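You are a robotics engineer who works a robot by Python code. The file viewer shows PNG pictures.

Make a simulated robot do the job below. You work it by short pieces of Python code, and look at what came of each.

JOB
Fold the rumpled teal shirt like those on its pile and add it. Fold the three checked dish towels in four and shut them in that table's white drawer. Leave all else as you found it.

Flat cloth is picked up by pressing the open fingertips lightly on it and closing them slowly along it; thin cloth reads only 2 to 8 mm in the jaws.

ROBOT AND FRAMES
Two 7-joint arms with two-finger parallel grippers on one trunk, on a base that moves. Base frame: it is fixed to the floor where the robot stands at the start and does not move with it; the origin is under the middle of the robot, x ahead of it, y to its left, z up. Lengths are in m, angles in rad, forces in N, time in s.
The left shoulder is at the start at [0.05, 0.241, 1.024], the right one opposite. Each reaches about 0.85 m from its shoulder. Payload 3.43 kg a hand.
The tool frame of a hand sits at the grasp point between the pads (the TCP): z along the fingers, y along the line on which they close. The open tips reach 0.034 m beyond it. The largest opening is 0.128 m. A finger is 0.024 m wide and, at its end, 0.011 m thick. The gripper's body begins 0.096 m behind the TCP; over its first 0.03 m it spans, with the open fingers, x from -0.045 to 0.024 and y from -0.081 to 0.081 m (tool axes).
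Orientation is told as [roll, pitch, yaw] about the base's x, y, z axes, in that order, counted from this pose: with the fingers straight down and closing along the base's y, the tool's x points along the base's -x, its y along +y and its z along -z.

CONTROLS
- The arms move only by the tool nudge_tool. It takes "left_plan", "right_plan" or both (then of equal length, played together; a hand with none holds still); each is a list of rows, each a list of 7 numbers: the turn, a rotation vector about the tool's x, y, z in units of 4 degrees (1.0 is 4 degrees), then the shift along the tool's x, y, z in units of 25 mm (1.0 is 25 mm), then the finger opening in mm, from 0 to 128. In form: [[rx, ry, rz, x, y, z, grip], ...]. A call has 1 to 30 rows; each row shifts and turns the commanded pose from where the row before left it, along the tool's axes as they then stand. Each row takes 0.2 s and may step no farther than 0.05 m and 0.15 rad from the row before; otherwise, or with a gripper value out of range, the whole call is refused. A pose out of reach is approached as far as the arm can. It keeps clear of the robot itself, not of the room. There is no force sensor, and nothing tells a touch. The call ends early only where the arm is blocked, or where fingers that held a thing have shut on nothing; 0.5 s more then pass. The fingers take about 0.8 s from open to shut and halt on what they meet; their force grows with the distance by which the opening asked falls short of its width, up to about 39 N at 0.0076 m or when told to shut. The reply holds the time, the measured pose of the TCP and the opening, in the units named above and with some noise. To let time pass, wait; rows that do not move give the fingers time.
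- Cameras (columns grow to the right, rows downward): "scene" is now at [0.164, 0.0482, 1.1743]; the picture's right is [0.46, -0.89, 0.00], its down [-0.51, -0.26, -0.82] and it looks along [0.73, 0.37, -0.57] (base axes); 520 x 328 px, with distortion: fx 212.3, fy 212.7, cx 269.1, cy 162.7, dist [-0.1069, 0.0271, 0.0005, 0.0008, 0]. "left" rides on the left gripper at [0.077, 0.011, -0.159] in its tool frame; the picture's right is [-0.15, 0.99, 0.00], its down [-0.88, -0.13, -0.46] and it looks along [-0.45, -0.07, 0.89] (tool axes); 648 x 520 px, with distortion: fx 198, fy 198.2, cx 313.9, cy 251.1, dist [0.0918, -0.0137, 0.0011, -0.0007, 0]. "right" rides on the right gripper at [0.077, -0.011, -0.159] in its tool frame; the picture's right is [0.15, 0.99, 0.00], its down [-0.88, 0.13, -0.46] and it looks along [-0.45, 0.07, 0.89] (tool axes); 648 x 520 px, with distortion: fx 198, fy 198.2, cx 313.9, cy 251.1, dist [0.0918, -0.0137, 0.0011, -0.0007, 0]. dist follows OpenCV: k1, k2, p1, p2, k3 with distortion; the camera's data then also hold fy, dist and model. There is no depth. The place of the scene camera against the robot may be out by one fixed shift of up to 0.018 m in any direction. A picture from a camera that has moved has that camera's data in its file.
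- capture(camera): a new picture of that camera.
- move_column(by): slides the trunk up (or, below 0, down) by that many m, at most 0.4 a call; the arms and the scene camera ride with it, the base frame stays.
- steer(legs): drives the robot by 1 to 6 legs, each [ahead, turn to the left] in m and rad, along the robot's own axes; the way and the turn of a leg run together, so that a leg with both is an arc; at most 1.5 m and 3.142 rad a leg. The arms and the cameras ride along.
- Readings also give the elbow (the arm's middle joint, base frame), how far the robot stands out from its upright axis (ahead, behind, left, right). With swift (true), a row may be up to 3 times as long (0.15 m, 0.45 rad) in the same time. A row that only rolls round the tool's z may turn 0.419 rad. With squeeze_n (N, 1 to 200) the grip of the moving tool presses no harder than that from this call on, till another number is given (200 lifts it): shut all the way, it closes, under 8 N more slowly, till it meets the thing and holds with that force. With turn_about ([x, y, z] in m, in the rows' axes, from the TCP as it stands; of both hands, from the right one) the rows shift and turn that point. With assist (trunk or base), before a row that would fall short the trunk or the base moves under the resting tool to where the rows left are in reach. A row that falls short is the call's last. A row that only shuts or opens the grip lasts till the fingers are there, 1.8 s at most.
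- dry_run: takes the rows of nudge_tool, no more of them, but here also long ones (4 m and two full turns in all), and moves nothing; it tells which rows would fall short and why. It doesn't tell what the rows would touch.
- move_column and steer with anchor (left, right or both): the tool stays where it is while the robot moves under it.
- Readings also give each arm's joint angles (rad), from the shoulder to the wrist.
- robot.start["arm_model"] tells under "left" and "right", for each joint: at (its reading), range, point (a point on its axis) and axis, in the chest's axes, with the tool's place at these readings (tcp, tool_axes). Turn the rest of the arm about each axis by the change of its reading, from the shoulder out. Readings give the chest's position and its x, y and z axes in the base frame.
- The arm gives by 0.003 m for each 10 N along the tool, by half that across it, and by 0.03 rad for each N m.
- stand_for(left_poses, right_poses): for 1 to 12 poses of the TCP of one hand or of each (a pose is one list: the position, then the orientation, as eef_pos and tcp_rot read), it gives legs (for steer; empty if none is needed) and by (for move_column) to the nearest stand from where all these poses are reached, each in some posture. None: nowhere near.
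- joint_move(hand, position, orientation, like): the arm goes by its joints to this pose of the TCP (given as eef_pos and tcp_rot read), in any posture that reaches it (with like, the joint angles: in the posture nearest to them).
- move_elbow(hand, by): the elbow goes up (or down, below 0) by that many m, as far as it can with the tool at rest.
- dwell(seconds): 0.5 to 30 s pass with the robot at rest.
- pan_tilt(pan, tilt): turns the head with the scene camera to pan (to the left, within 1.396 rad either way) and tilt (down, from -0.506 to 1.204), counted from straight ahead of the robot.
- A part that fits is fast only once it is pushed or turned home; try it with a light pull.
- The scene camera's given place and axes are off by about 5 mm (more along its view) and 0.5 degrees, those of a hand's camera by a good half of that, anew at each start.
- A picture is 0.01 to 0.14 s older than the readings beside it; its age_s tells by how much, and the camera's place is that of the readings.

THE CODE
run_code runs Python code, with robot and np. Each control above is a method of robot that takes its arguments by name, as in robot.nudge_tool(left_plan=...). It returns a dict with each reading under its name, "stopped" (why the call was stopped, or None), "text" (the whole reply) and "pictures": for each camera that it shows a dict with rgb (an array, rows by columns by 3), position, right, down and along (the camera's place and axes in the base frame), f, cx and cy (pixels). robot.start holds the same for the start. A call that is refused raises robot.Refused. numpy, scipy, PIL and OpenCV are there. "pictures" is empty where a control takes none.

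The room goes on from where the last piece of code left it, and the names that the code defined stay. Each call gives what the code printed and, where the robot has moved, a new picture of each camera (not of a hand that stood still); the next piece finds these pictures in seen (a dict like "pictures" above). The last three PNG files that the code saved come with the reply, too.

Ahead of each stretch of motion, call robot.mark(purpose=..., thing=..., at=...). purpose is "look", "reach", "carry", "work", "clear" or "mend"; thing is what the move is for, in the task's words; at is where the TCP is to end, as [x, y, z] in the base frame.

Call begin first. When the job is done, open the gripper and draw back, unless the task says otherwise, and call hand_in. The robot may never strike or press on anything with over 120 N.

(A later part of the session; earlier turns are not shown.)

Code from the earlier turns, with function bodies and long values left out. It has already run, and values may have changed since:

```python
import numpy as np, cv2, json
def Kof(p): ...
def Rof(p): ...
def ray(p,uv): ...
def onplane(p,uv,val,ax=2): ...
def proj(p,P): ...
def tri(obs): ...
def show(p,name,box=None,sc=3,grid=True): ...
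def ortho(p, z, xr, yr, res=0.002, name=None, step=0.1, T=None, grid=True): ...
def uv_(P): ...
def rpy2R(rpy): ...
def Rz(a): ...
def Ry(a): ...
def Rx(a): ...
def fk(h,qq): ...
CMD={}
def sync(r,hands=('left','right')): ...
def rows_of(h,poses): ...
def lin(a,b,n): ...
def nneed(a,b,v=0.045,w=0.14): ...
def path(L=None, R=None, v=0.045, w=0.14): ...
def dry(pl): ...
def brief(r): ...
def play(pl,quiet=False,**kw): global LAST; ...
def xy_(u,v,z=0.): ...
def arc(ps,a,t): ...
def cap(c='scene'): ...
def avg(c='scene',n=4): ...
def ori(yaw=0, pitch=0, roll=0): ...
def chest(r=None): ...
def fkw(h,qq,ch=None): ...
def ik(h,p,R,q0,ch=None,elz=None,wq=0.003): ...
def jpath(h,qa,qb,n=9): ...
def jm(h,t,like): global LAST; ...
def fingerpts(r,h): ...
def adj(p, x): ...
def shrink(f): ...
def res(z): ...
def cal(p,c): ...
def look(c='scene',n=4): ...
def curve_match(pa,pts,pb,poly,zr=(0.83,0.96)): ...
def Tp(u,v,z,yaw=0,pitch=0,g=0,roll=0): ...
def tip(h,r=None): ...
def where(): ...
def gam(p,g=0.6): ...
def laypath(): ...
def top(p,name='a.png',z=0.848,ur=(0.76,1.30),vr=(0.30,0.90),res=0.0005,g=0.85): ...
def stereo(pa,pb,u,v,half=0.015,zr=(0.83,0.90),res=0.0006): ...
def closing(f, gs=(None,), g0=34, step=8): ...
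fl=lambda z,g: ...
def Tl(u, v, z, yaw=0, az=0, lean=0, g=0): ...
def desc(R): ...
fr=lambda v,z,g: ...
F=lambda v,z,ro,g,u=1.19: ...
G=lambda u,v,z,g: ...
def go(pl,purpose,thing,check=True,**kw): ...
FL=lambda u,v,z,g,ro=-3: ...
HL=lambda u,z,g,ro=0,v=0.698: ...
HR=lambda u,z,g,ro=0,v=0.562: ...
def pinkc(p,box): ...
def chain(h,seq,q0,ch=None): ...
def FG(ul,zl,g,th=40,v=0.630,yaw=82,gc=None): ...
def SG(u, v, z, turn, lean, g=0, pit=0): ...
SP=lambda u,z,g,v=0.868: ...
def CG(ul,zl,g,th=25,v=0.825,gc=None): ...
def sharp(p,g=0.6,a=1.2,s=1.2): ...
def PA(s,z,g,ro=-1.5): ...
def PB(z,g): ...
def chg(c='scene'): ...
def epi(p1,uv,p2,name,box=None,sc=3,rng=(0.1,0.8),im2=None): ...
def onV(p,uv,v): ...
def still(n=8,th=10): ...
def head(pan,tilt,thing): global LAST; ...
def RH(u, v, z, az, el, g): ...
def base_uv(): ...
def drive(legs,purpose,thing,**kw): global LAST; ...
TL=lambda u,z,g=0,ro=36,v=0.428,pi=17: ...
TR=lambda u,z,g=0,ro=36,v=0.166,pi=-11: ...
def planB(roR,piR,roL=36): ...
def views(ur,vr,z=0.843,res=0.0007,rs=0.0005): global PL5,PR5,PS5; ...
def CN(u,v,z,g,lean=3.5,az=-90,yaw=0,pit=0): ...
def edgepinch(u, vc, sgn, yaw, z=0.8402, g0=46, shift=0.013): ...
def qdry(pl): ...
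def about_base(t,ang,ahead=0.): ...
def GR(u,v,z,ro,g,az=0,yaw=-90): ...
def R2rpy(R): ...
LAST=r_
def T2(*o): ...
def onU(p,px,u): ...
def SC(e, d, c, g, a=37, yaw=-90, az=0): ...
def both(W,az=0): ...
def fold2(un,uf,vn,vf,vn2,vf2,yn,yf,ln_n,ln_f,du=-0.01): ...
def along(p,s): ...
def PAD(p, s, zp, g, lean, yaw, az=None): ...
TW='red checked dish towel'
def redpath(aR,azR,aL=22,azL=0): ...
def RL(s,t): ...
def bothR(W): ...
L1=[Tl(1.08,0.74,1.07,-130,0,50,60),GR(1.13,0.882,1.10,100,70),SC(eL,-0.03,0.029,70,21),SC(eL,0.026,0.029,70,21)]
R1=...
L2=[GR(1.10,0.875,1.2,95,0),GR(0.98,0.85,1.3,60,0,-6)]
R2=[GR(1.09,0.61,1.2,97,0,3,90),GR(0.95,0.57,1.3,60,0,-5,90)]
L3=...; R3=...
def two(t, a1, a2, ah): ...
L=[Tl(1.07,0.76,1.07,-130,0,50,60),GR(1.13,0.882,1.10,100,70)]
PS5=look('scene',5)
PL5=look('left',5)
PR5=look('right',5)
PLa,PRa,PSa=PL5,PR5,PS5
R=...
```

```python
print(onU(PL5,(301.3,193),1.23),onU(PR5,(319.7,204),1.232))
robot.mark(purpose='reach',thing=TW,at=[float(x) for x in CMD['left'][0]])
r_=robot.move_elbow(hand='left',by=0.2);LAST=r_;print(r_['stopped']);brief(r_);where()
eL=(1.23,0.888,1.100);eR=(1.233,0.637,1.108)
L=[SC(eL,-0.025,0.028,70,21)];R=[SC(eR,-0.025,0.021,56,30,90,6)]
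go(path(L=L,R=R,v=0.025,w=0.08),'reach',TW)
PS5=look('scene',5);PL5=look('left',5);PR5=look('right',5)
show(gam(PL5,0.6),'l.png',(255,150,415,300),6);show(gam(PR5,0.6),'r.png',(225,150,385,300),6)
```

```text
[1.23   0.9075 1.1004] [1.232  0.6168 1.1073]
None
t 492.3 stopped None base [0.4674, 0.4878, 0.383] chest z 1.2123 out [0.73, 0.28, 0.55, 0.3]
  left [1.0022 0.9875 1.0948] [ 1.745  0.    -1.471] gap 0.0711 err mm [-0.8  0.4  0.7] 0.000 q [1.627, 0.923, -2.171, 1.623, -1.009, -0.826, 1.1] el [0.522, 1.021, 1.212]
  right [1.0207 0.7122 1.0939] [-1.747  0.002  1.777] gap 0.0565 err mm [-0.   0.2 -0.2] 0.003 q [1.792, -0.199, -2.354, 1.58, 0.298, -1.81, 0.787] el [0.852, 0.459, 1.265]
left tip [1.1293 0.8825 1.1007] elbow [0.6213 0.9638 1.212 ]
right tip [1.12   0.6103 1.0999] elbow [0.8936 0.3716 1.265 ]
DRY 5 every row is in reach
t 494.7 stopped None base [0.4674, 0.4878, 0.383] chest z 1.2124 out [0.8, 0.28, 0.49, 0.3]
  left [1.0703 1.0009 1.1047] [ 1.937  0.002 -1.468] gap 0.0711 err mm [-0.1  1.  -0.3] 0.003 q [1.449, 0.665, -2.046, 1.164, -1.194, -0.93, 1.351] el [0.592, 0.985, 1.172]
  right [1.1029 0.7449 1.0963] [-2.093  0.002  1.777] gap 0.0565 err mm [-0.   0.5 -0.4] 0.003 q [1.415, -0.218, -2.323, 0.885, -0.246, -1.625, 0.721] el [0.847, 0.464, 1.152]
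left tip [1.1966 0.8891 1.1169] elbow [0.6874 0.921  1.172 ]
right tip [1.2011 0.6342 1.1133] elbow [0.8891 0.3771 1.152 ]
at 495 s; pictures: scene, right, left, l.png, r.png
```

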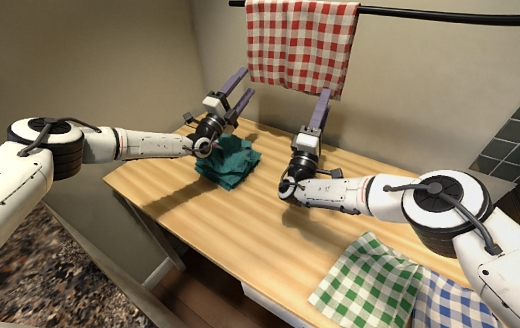

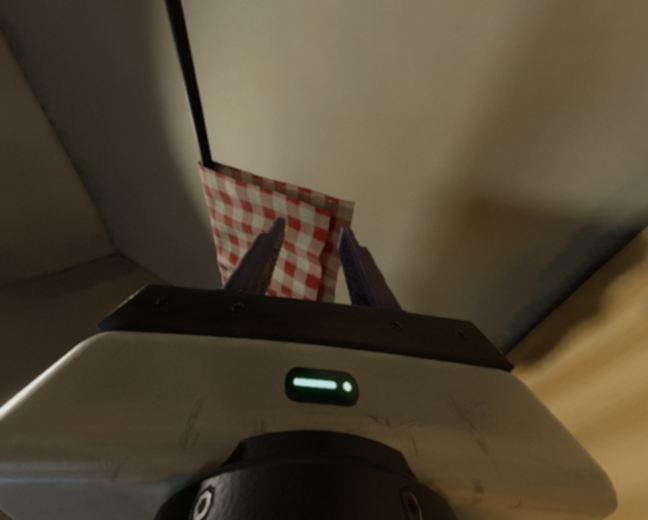

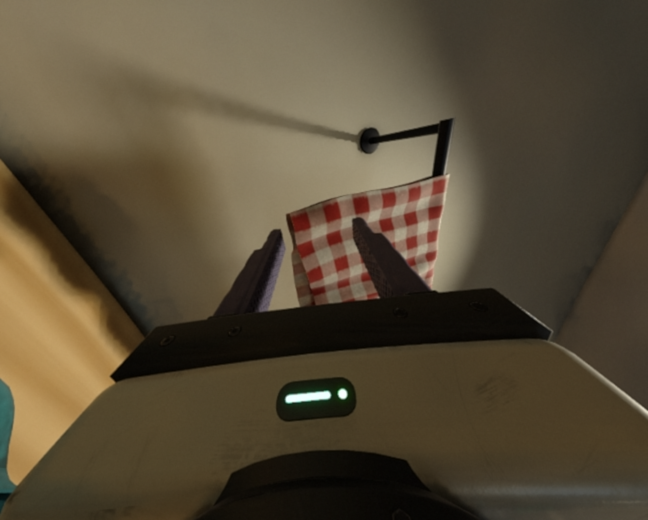

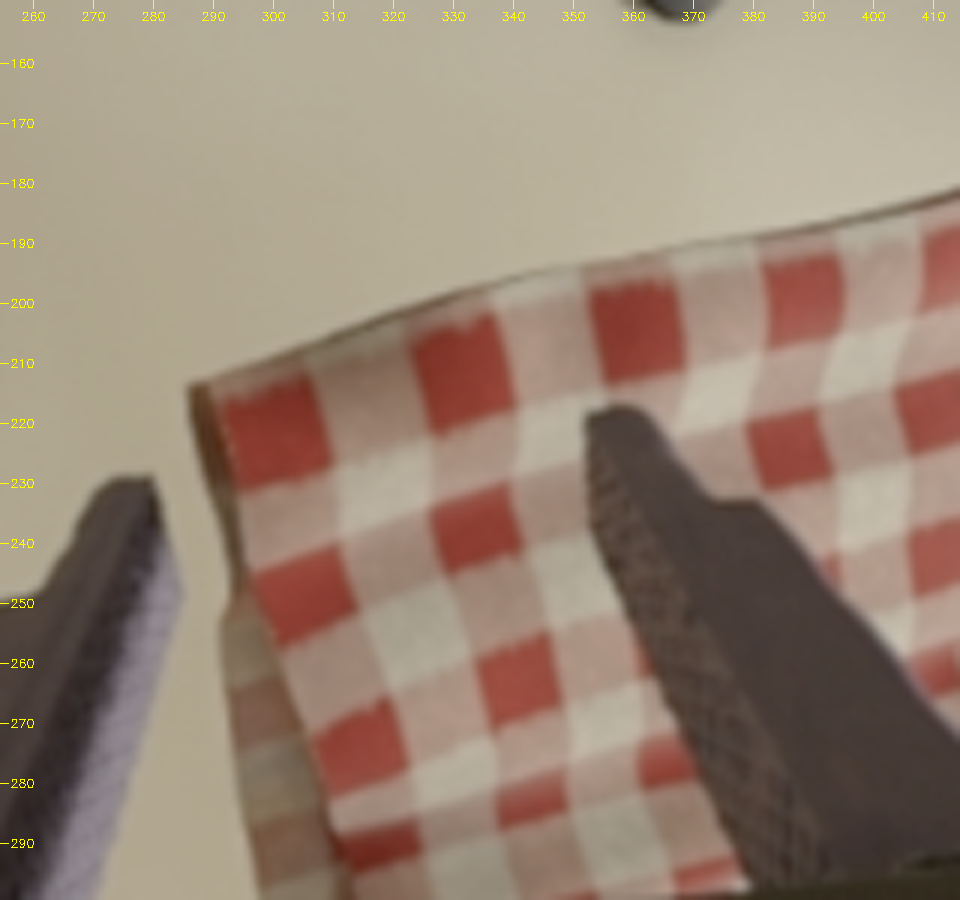

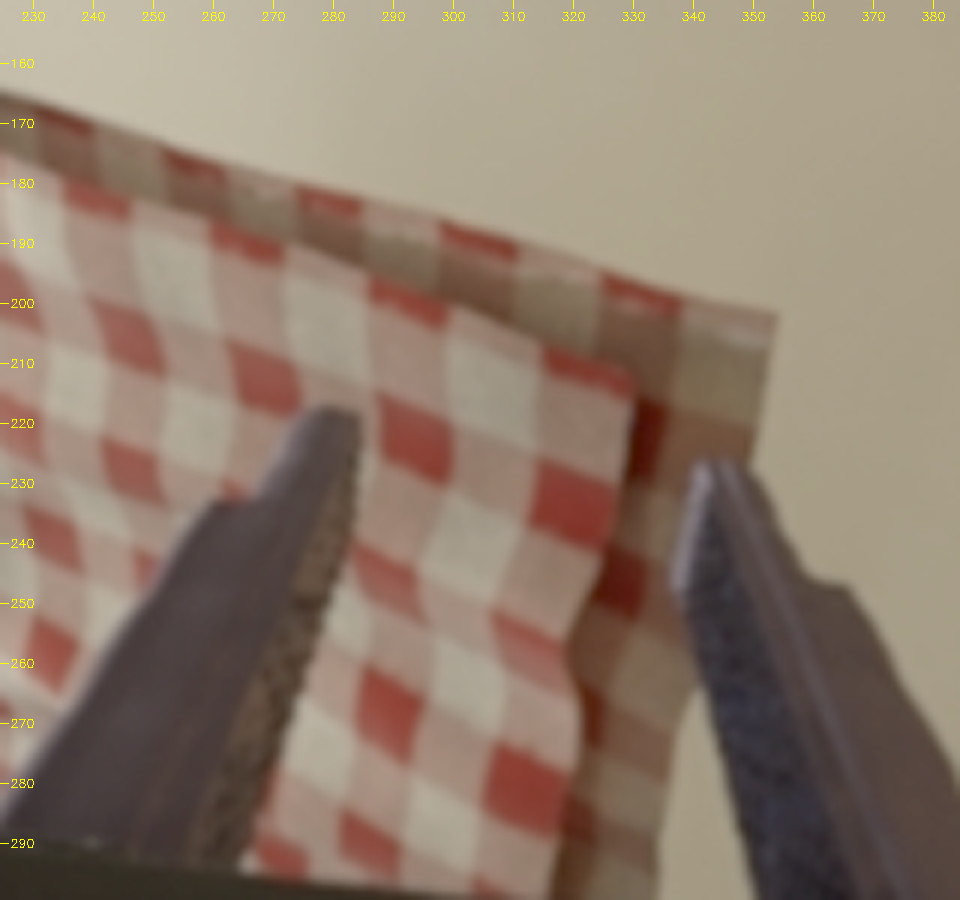

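```python
T2((PLa,(301.8,196)),(PL5,(290.7,216.5)));T2((PLa,(304.2,207.5)),(PL5,(293.7,231.5)));T2((PLa,(306,219.5)),(PL5,(296.5,244.3)));T2((PLa,(316.8,204)),(PL5,(309.8,226.7)));T2((PLa,(299.5,193.5)),(PL5,(285.7,213.7)))
print('R');T2((PRa,(318.7,208)),(PR5,(330,216)));T2((PRa,(316.5,219)),(PR5,(327.5,231.3)));T2((PRa,(315,227)),(PR5,(325.7,241)));T2((PRa,(333.3,196)),(PR5,(353.8,201.7)));T2((PRa,(305.8,216.3)),(PR5,(313.5,226)))
print('3');T2((PLa,(304.2,207.5)),(PL5,(293.7,231.5)),(PS5,(254,82)));T2((PRa,(316.5,219)),(PR5,(327.5,231.3)),(PS5,(326.5,93.5)))
```

```text
[1.2329 0.9034 1.101 ] [array([ 0.2, -0.5]), array([-0.3,  0.6])]
[1.2321 0.8862 1.101 ] [array([0., 0.]), array([-0., -0.])]
[1.2368 0.8669 1.1015] [array([ 0.3, -0.4]), array([-0.3,  0.5])]
[1.2246 0.8895 1.1191] [array([-0. ,  0.1]), array([ 0. , -0.1])]
[1.248  0.9042 1.0992] [array([ 0.1, -0.1]), array([-0.1,  0.2])]
R
[1.2336 0.6233 1.1081] [array([ 0. , -0.4]), array([-0.1,  0.5])]
[1.2355 0.6432 1.1092] [array([-0. , -0.1]), array([-0. ,  0.2])]
[1.2363 0.6575 1.1099] [array([-0. , -0.4]), array([-0. ,  0.6])]
[1.2511 0.6066 1.0901] [array([ 0. , -0.2]), array([-0.1,  0.3])]
[1.2312 0.6403 1.1263] [array([-0. , -0.2]), array([-0. ,  0.2])]
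3
[1.2244 0.8876 1.0981] [array([-1.5,  0.7]), array([-0.8,  1.5]), array([-0.5, -1.2])]
[1.23   0.6416 1.1074] [array([0.6, 0.5]), array([-0.6,  1.1]), array([ 0.7, -0.3])]
at 495 s; pictures: none, as the robot has not moved
```

```python
eL=(1.232,0.888,1.101);eR=(1.235,0.637,1.109)
L=[SC(eL,0.0,0.030,70,21),SC(eL,0.026,0.0305,70,21)];R=[SC(eR,0.0,0.022,56,30,90,6),SC(eR,0.024,0.022,56,30,90,6)]
go(path(L=L,R=R,v=0.009,w=0.08),'reach',TW)
PL5=look('left',5);PR5=look('right',5)
show(gam(PL5,0.55),'l.png',(245,170,385,300),7);show(gam(PR5,0.55),'r.png',(245,170,385,300),7)
```

```text
DRY 7 every row is in reach
t 496.7 stopped None base [0.4674, 0.4878, 0.383] chest z 1.2129 out [0.85, 0.28, 0.44, 0.3]
  left [1.1185 1.0058 1.1264] [ 1.937  0.003 -1.47 ] gap 0.0702 err mm [-0.4  1.1 -0.2] 0.003 q [1.456, 0.511, -2.035, 0.901, -1.227, -0.836, 1.485] el [0.63, 0.956, 1.172]
  right [1.1458 0.7533 1.1228] [-2.093  0.002  1.777] gap 0.0565 err mm [-0.2  0.2 -0.3] 0.003 q [1.354, -0.204, -2.119, 0.679, -0.436, -1.419, 0.674] el [0.845, 0.461, 1.138]
left tip [1.2451 0.8891 1.1386] elbow [0.7223 0.8883 1.172 ]
right tip [1.2446 0.6383 1.1398] elbow [0.8868 0.3743 1.138 ]
at 497 s; pictures: scene, right, left, l.png, r.png
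```

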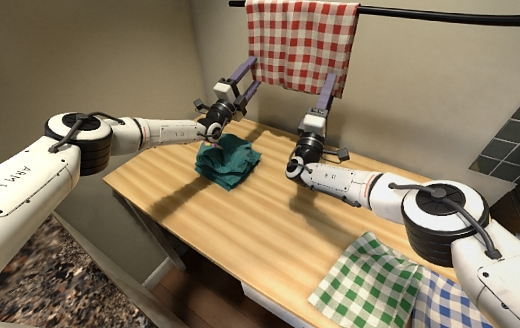

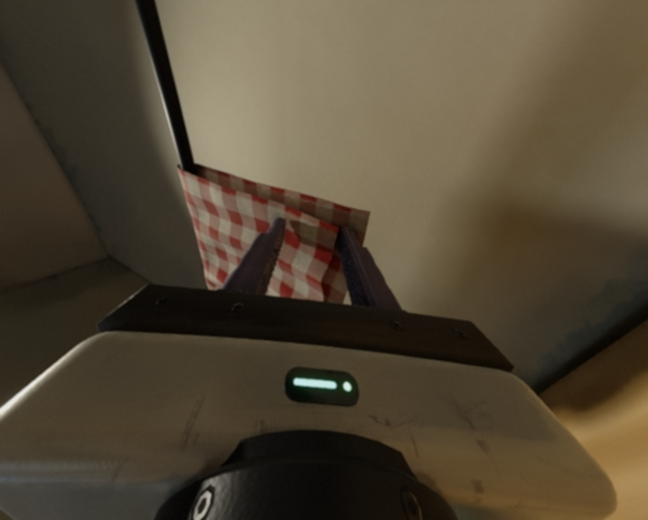

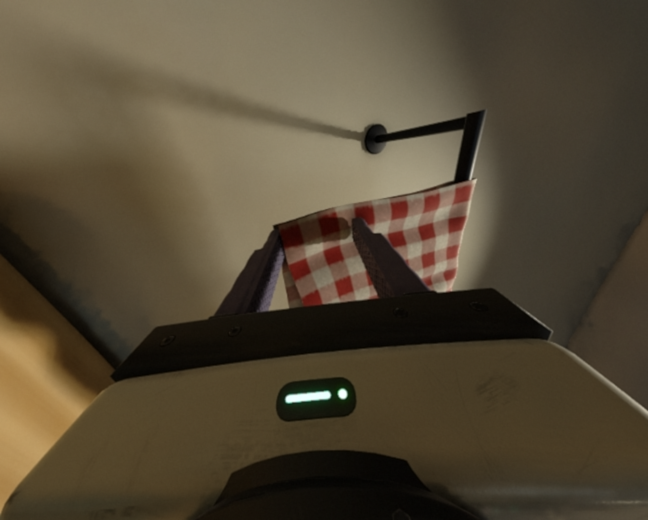

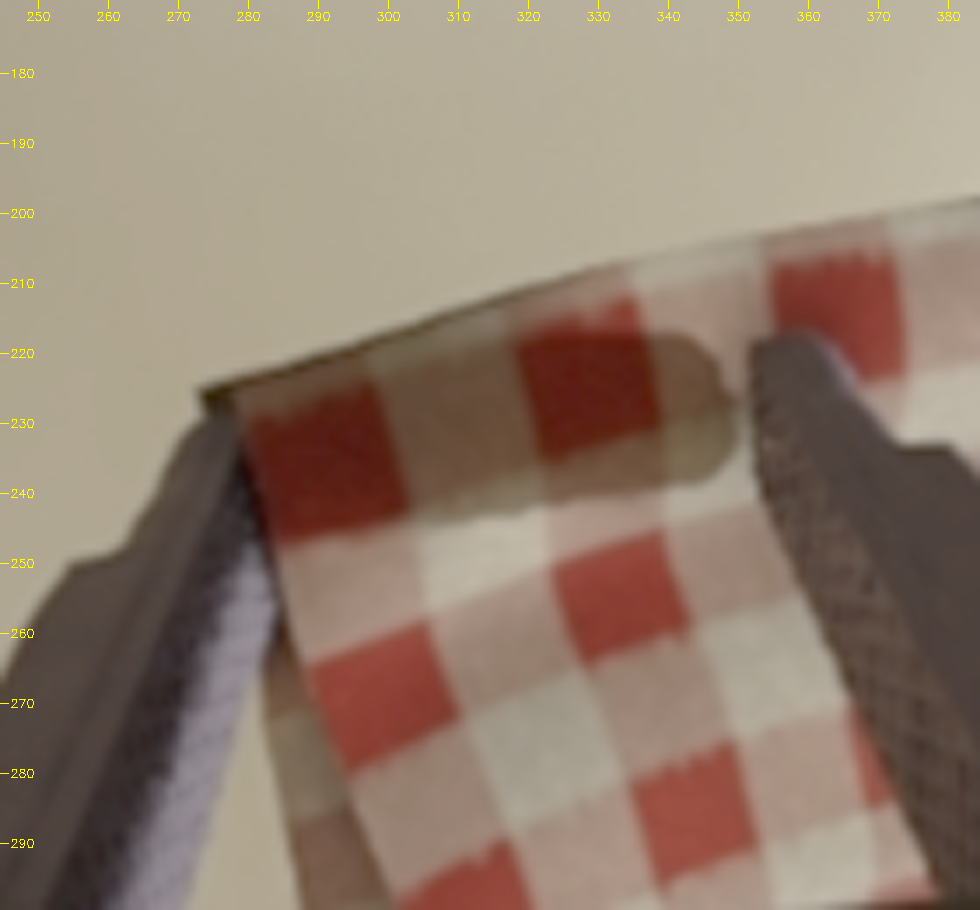

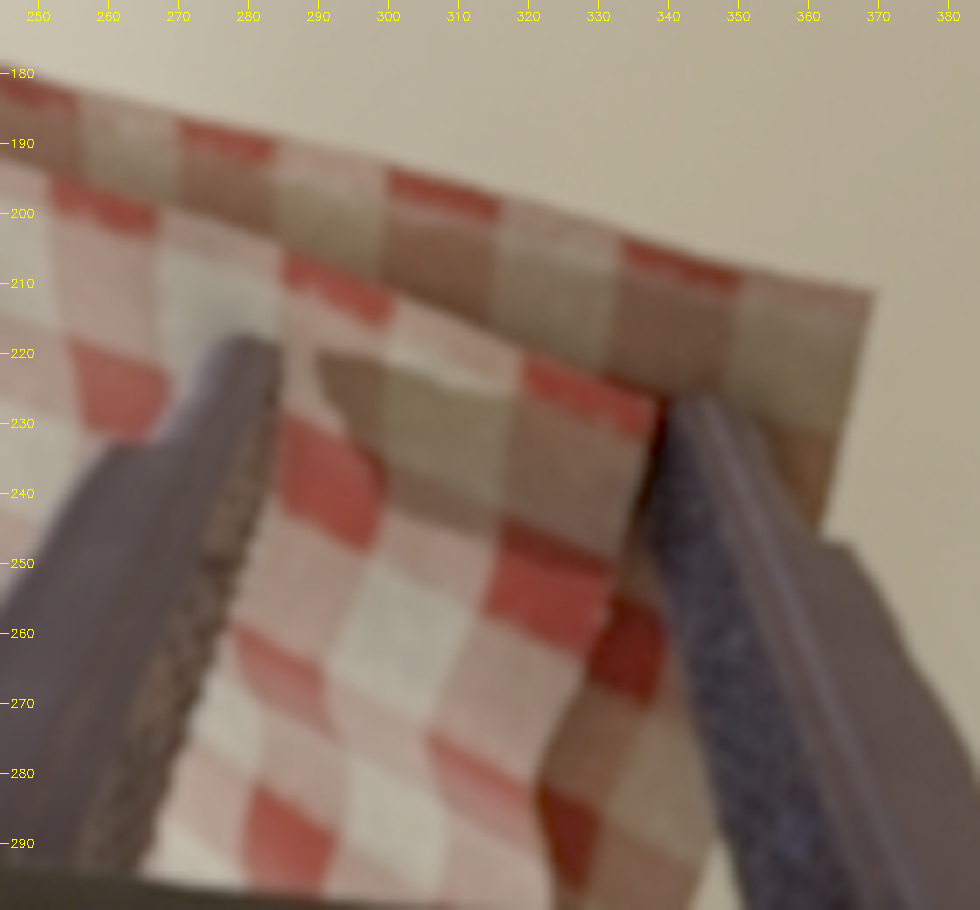

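```python
L=[SC(eL,d,c,g,21) for d,c,g in ((0.026,0.034,62),(0.025,0.034,50),(0.023,0.033,38),(0.021,0.031,26),(0.020,0.030,14),(0.019,0.028,0),(0.019,0.028,0))]
R=[SC(eR,d,c,g,30,90,6) for d,c,g in ((0.024,0.026,51),(0.023,0.026,42),(0.023,0.026,33),(0.022,0.025,24),(0.021,0.024,14),(0.021,0.023,0),(0.021,0.023,0))]
go(path(L=L,R=R,v=0.012,w=0.08),'reach',TW)
PS5=look('scene',5);PL5=look('left',5);PR5=look('right',5)
show(gam(PL5,0.55),'l.png',(255,170,385,300),7);show(gam(PR5,0.55),'r.png',(245,170,375,300),7);show(gam(PS5,0.7),'s.png',(220,20,370,140),6)
```

```text
DRY 7 every row is in reach
t 498.4 stopped None base [0.4674, 0.4878, 0.383] chest z 1.2129 out [0.83, 0.28, 0.45, 0.3]
  left [1.1127 1.0051 1.1217] [ 1.939  0.    -1.468] gap 0.002 err mm [-0.6  0.9 -0.1] 0.003 q [1.447, 0.529, -2.028, 0.932, -1.223, -0.85, 1.466] el [0.625, 0.959, 1.17]
  right [1.1426 0.7528 1.1218] [-2.093  0.     1.777] gap 0.0026 err mm [-0.4  0.3 -0.6] 0.002 q [1.356, -0.197, -2.115, 0.702, -0.44, -1.433, 0.667] el [0.846, 0.46, 1.139]
left tip [1.2392 0.8891 1.1339] elbow [0.7176 0.8918 1.17  ]
right tip [1.2413 0.6381 1.1388] elbow [0.8877 0.3732 1.139 ]
at 499 s; pictures: scene, right, left, l.png, r.png, s.png
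```

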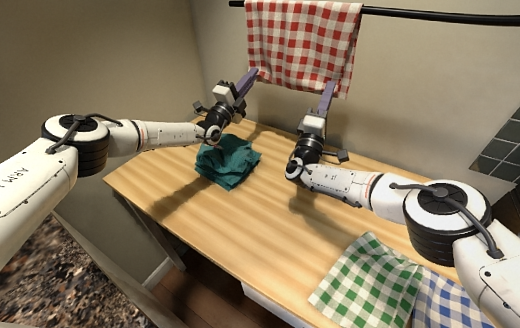

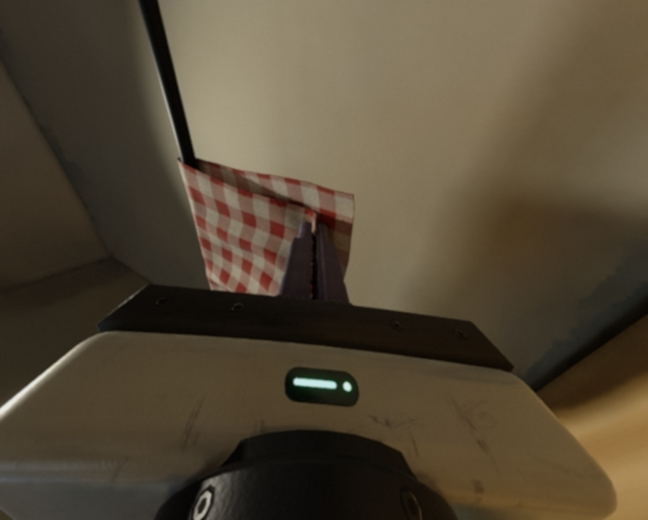

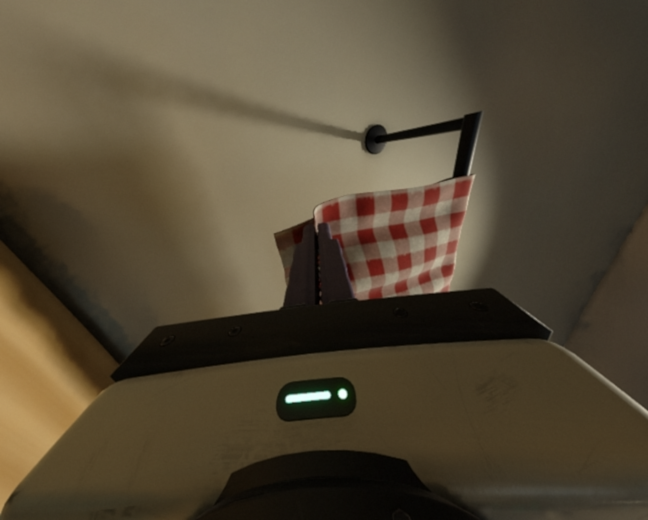

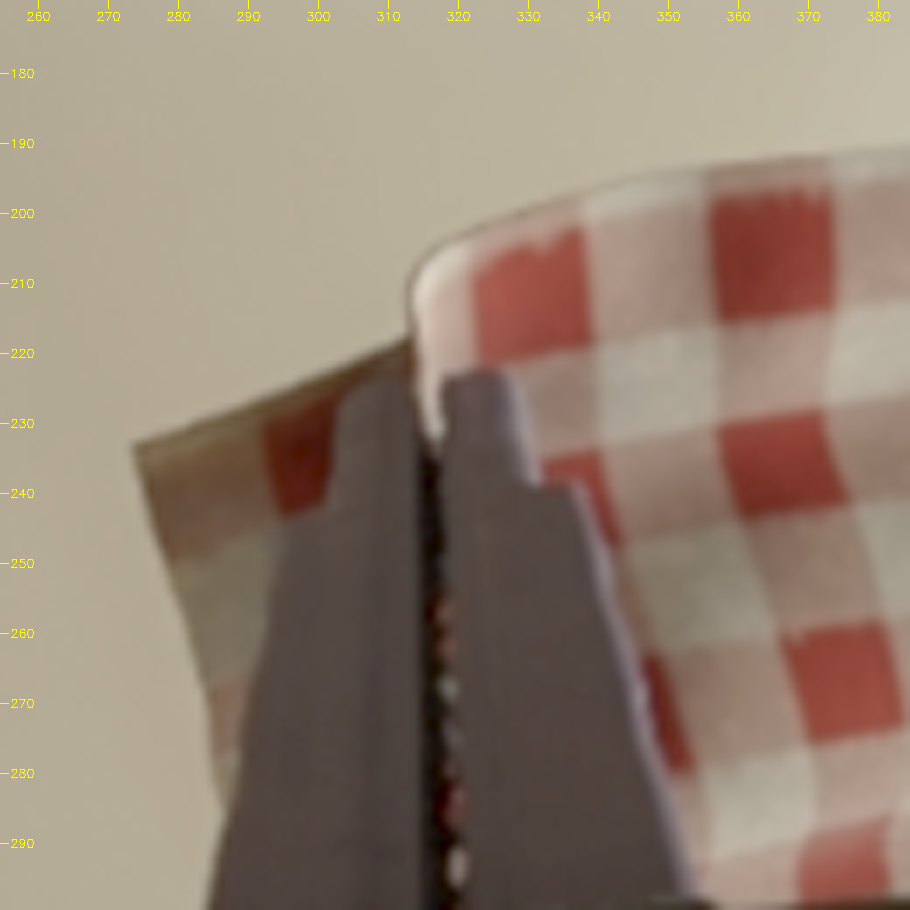

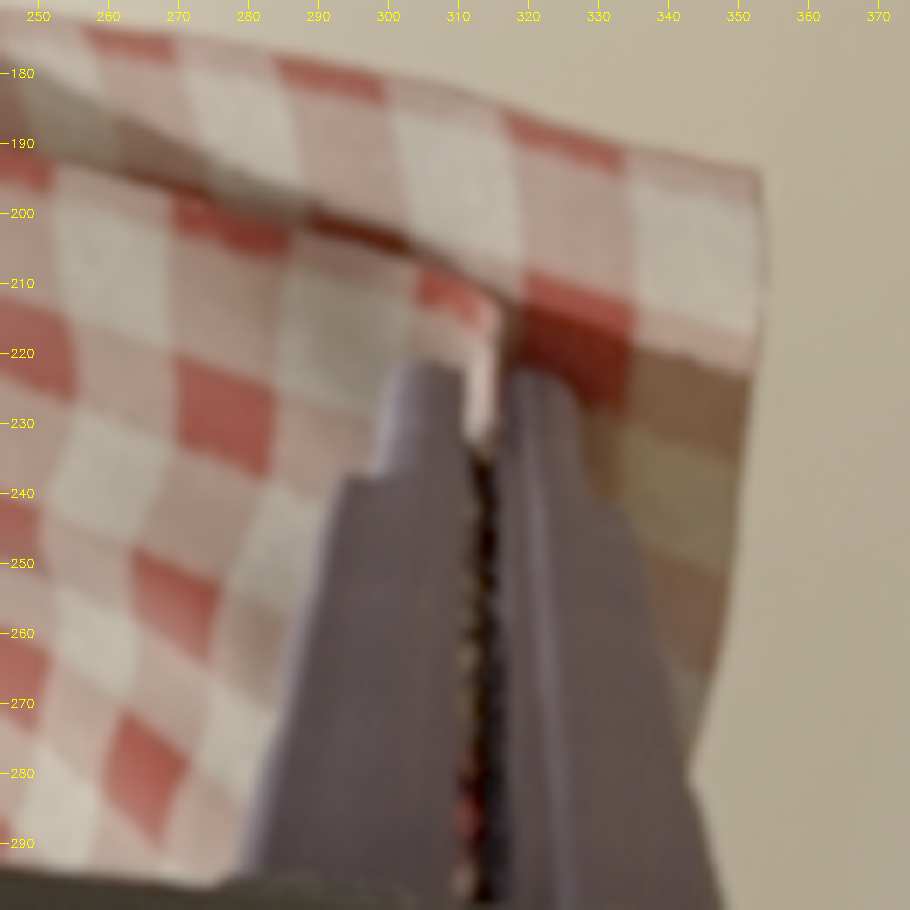

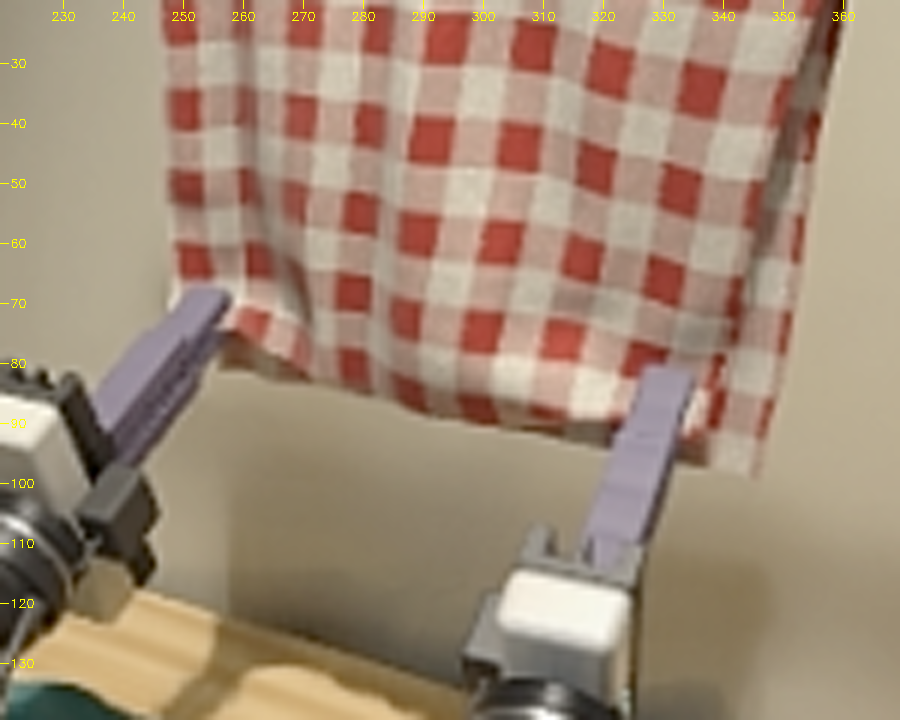

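```python
L=[GR(1.19,0.877,1.16,107,0),GR(1.11,0.852,1.23,92,0,-2),GR(1.04,0.83,1.30,70,0,-5),GR(1.005,0.815,1.335,55,0,-8)]
R=[GR(1.19,0.617,1.163,113,0,5,90),GR(1.10,0.578,1.232,94,0,2,90),GR(1.015,0.545,1.30,70,0,-3,90),GR(0.965,0.53,1.335,55,0,-8,90)]
go(path(L=L,R=R,v=[0.02,0.028,0.028,0.022],w=0.12),'carry',TW)
drive([[-0.05,0]],'carry',TW)
L,R=bothR([(0.06,1.345,34,0.312,0.02,0,0),(-0.003,1.335,16,0.312,0.02,0,0)])
go(path(L=L,R=R,v=[0.018,0.014],w=0.08),'carry',TW)
still()
PS5=look('scene',4);PL5=look('left',4);PR5=look('right',4)
```

```text
DRY 17 every row is in reach
t 503.1 stopped None base [0.4674, 0.4877, 0.383] chest z 1.2127 out [0.59, 0.28, 0.55, 0.3]
  left [0.8904 0.9108 1.3562] [ 0.962 -0.002 -1.618] gap 0.002 err mm [-0.4 -1.6  1.7] 0.008 q [2.728, 0.923, -2.19, 1.688, 2.011, -0.932, -1.304] el [0.42, 0.981, 1.391]
  right [0.8779 0.6265 1.3542] [-0.96  -0.005  1.534] gap 0.0026 err mm [-1.5  1.7 -0.3] 0.006 q [2.407, 0.061, -1.47, 1.587, 1.471, -2.005, 0.197] el [0.796, 0.357, 1.445]
left tip [1.0045 0.8132 1.3368] elbow [0.5158 0.9342 1.391 ]
right tip [0.9637 0.532  1.3347] elbow [0.8277 0.2757 1.445 ]
None [0.4641 0.4172 0.283 ]
left tip [0.9563 0.7993 1.3368] elbow [0.4682 0.9199 1.391 ]
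right tip [0.9164 0.5183 1.3348] elbow [0.7801 0.2624 1.445 ]
DRY 9 every row is in reach
t 507.9 stopped None base [0.4199, 0.4613, 0.383] chest z 1.2122 out [0.53, 0.28, 0.46, 0.29]
  left [0.7793 0.8901 1.3695] [ 0.283 -0.009 -1.686] gap 0.002 err mm [-0.2 -2.9  1.8] 0.011 q [2.588, 0.576, -2.042, 1.072, 2.262, -1.806, -1.59] el [0.459, 0.906, 1.437]
  right [0.7468 0.605  1.3678] [-0.281 -0.007  1.466] gap 0.0026 err mm [-0.8  2.2  0.1] 0.009 q [2.602, 0.017, -1.618, 1.157, 2.267, -1.953, 0.112] el [0.702, 0.334, 1.478]
left tip [0.8735 0.8055 1.3369] elbow [0.5472 0.8557 1.437 ]
right tip [0.8127 0.5257 1.3351] elbow [0.7318 0.2622 1.478 ]
still after 5 1.9
at 513 s; pictures: scene, right, left
```

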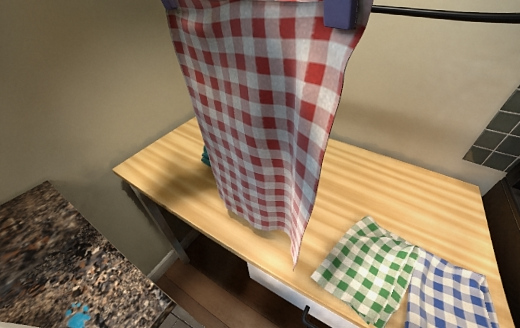

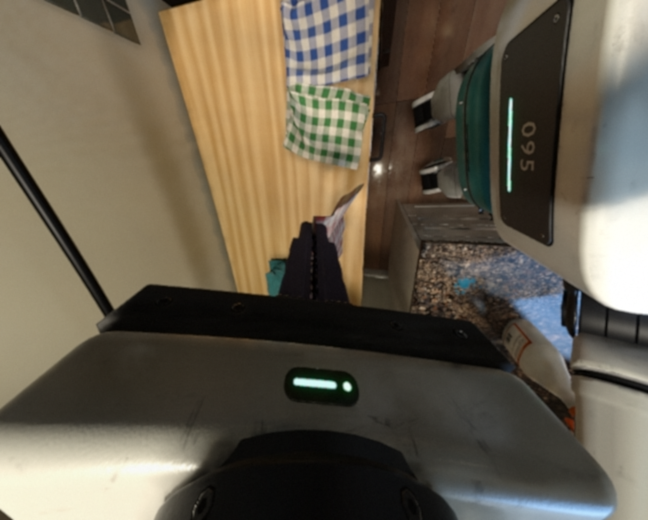

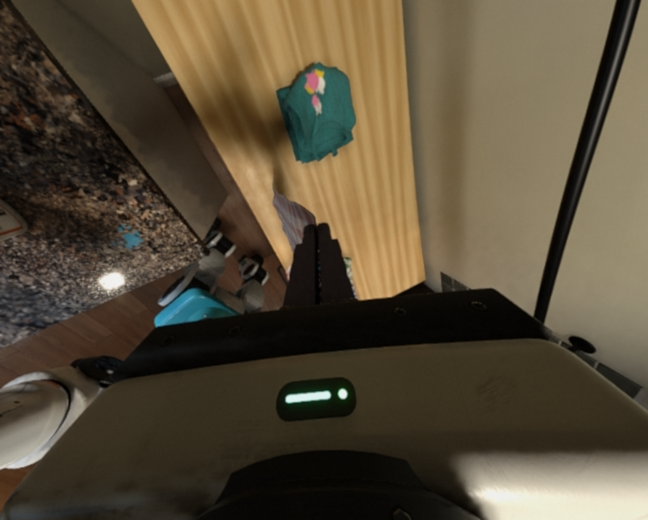

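```python
show(sharp(PS5,0.6,0.8),'s.png',(170,60,350,285),5)
show(sharp(PL5,0.55,0.8),'l.png',(260,180,330,260),10)
show(sharp(PR5,0.55,0.8),'r.png',(300,172,375,262),10)
T2((PS5,(294,270)),(PR5,(364,183)));T2((PS5,(229,212)),(PL5,(274,191)))
for z in (0.87,0.89): print(z,uv_(onplane(PR5,(364,183),z)).round(3),uv_(onplane(PR5,(346,218),z)).round(3),uv_(onplane(PL5,(274,191),z)).round(3),uv_(onplane(PS5,(294,270),z)).round(3),uv_(onplane(PS5,(287,232),z)).round(3),uv_(onplane(PS5,(258,228),z)).round(3),uv_(onplane(PS5,(229,212),z)).round(3))
```

```text
[0.7835 0.5223 0.9084] [array([0.2, 0.1]), array([-0. ,  0.1])]
[0.8692 0.7738 0.8247] [array([-0.1,  0. ]), array([0.1, 0. ])]
0.87 [[0.785 0.526 0.87 ]] [[0.837 0.633 0.87 ]] [[0.867 0.782 0.87 ]] [[0.798 0.527 0.87 ]] [[0.874 0.584 0.87 ]] [[0.847 0.653 0.87 ]] [[0.848 0.748 0.87 ]]
0.89 [[0.784 0.524 0.89 ]] [[0.834 0.628 0.89 ]] [[0.867 0.785 0.89 ]] [[0.79  0.525 0.89 ]] [[0.864 0.579 0.89 ]] [[0.837 0.646 0.89 ]] [[0.838 0.737 0.89 ]]
at 513 s; pictures: s.png, l.png, r.png
```

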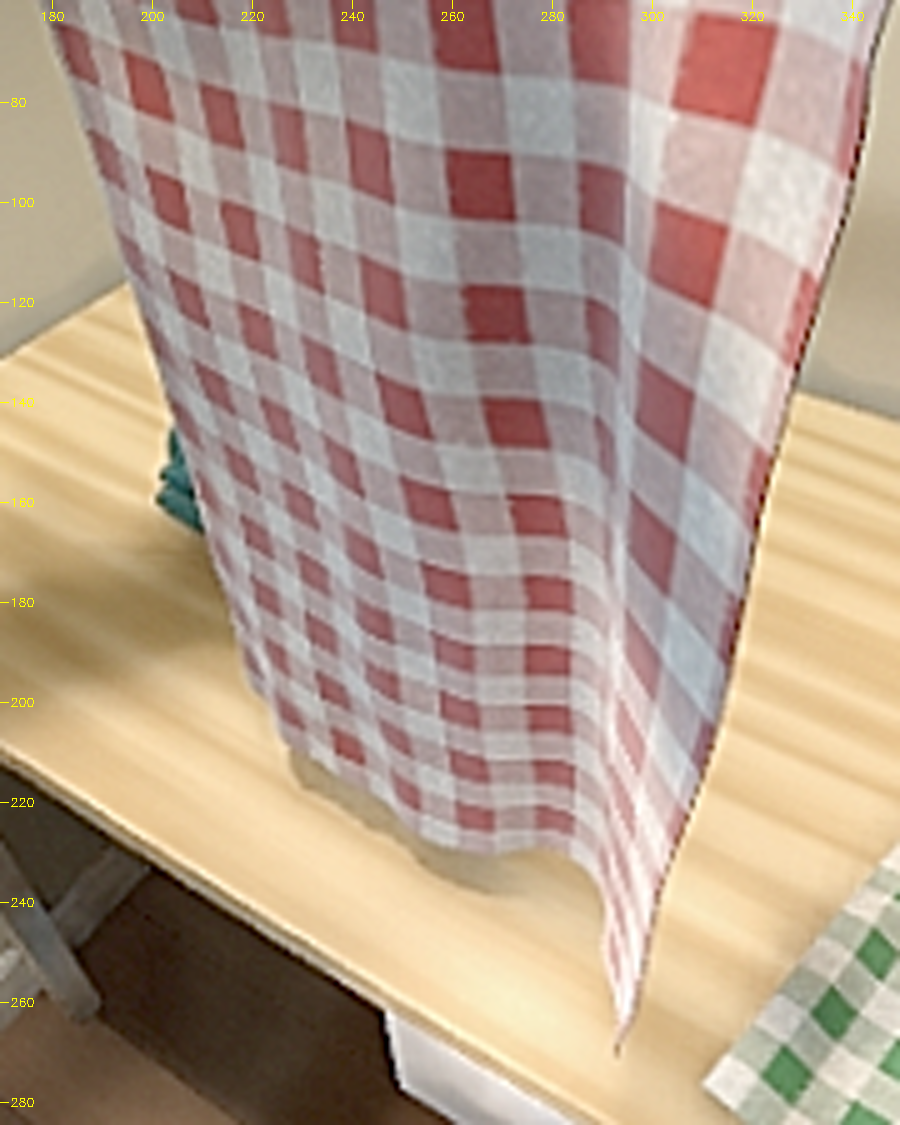

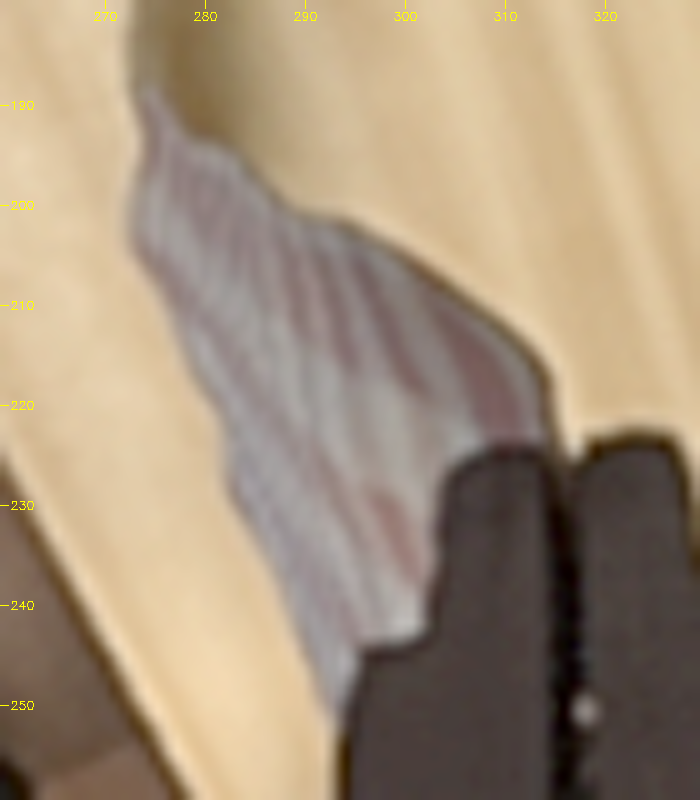

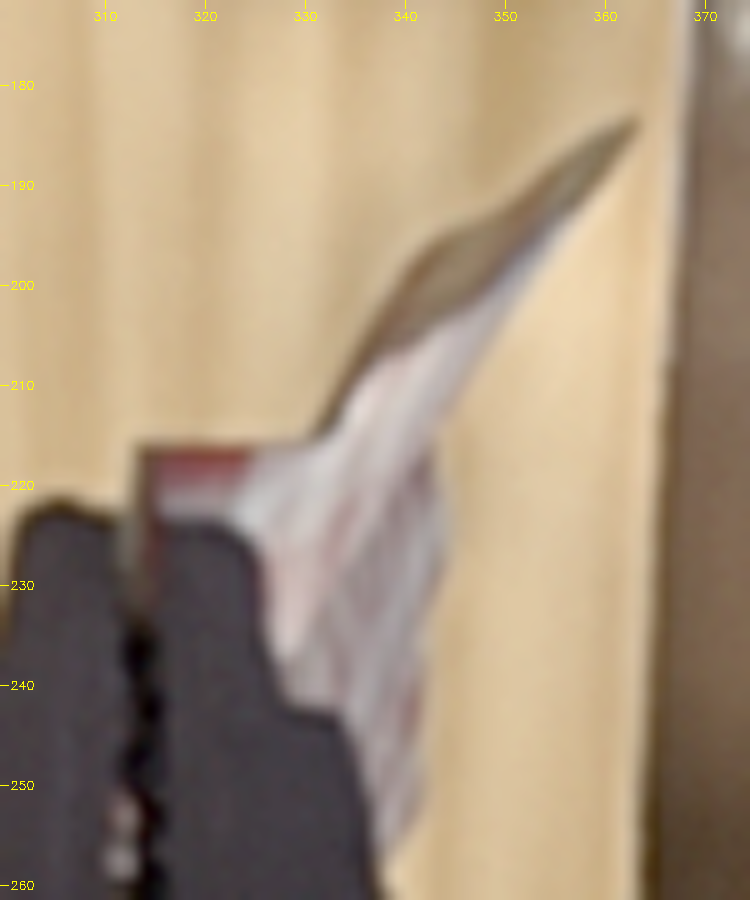

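```python
L,R=bothR([(-0.003,1.322,15,0.304,0.023,0,0)])
go(path(L=L,R=R,v=0.007,w=0.08),'work',TW)
still()
PS5=look('scene',4);PL5=look('left',4);PR5=look('right',4)
show(sharp(PS5,0.6,0.8),'s.png',(150,0,370,285),4)
```

```text
DRY 3 every row is in reach
t 513.7 stopped None base [0.42, 0.4613, 0.383] chest z 1.2122 out [0.53, 0.28, 0.47, 0.3]
  left [0.7785 0.8848 1.3547] [ 0.264  0.002 -1.683] gap 0.002 err mm [-0.7 -0.2 -0.1] 0.004 q [2.583, 0.595, -2.04, 1.143, 2.25, -1.785, -1.552] el [0.457, 0.911, 1.434]
  right [0.7482 0.6057 1.3552] [-0.262  0.     1.461] gap 0.0026 err mm [-0.3 -0.   0.4] 0.000 q [2.578, 0.03, -1.618, 1.194, 2.271, -1.934, 0.136] el [0.709, 0.333, 1.474]
left tip [0.8716 0.8009 1.3219] elbow [0.5457 0.8608 1.434 ]
right tip [0.8135 0.5261 1.3224] elbow [0.7387 0.2606 1.474 ]
still after 1 2.1
at 515 s; pictures: scene, right, left, s.png
```

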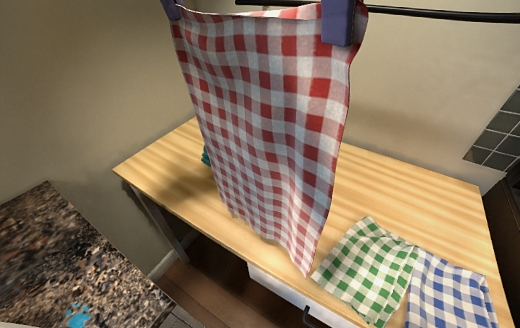

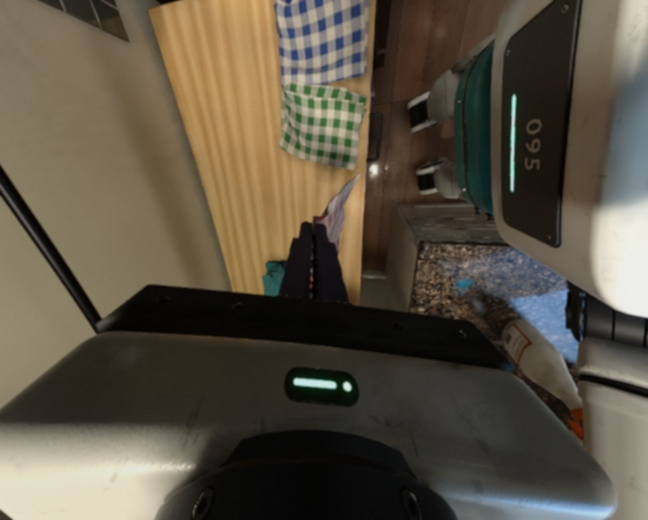

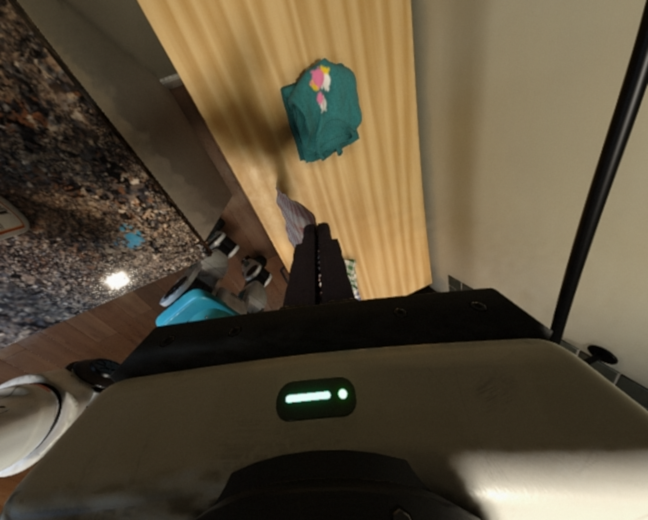

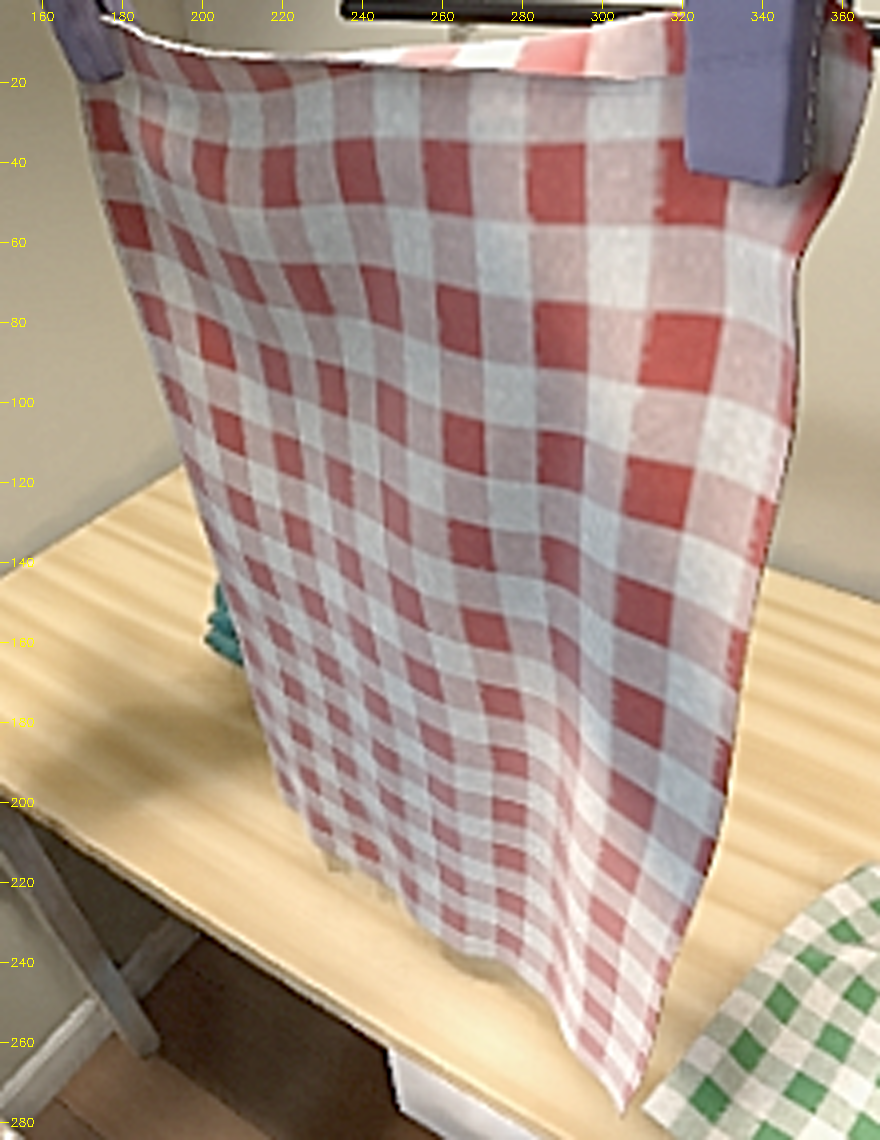

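```python
A=[(0.042,1.293,18,0.311,0.029,0,0),(0.087,1.264,22,0.312,0.03,0,0),(0.148,1.218,27,0.312,0.029,0,0),(0.24,1.138,34,0.311,0.027,0,0),(0.332,1.053,42,0.31,0.026,0,0)]
L,R=bothR(A)
go(path(L=L,R=R,v=[0.018,0.018,0.02,0.025,0.025],w=0.07),'work',TW)
views((0.76,1.22),(0.42,0.90),z=0.841,rs=0.0006)
```

```text
DRY 20 every row is in reach
t 519.3 stopped None base [0.42, 0.4613, 0.383] chest z 1.2126 out [0.81, 0.28, 0.36, 0.36]
  left [1.0988 0.8547 1.0778] [ 0.735 -0.002 -1.677] gap 0.002 err mm [-0.2 -1.2 -0.5] 0.004 q [1.772, 0.211, -1.976, 0.686, 2.044, -0.77, -1.672] el [0.641, 0.865, 1.266]
  right [1.0678 0.5737 1.077 ] [-0.728  0.     1.466] gap 0.0026 err mm [-0.2  0.1 -1.3] 0.007 q [2.068, 0.216, -2.176, 1.442, 1.377, -1.227, 0.164] el [0.832, 0.316, 1.349]
left tip [1.2009 0.736  1.0526] elbow [0.7242 0.7967 1.266 ]
right tip [1.1419 0.4596 1.0516] elbow [0.8594 0.2314 1.349 ]
at 520 s; pictures: scene, right, left, t.png, a.png
```

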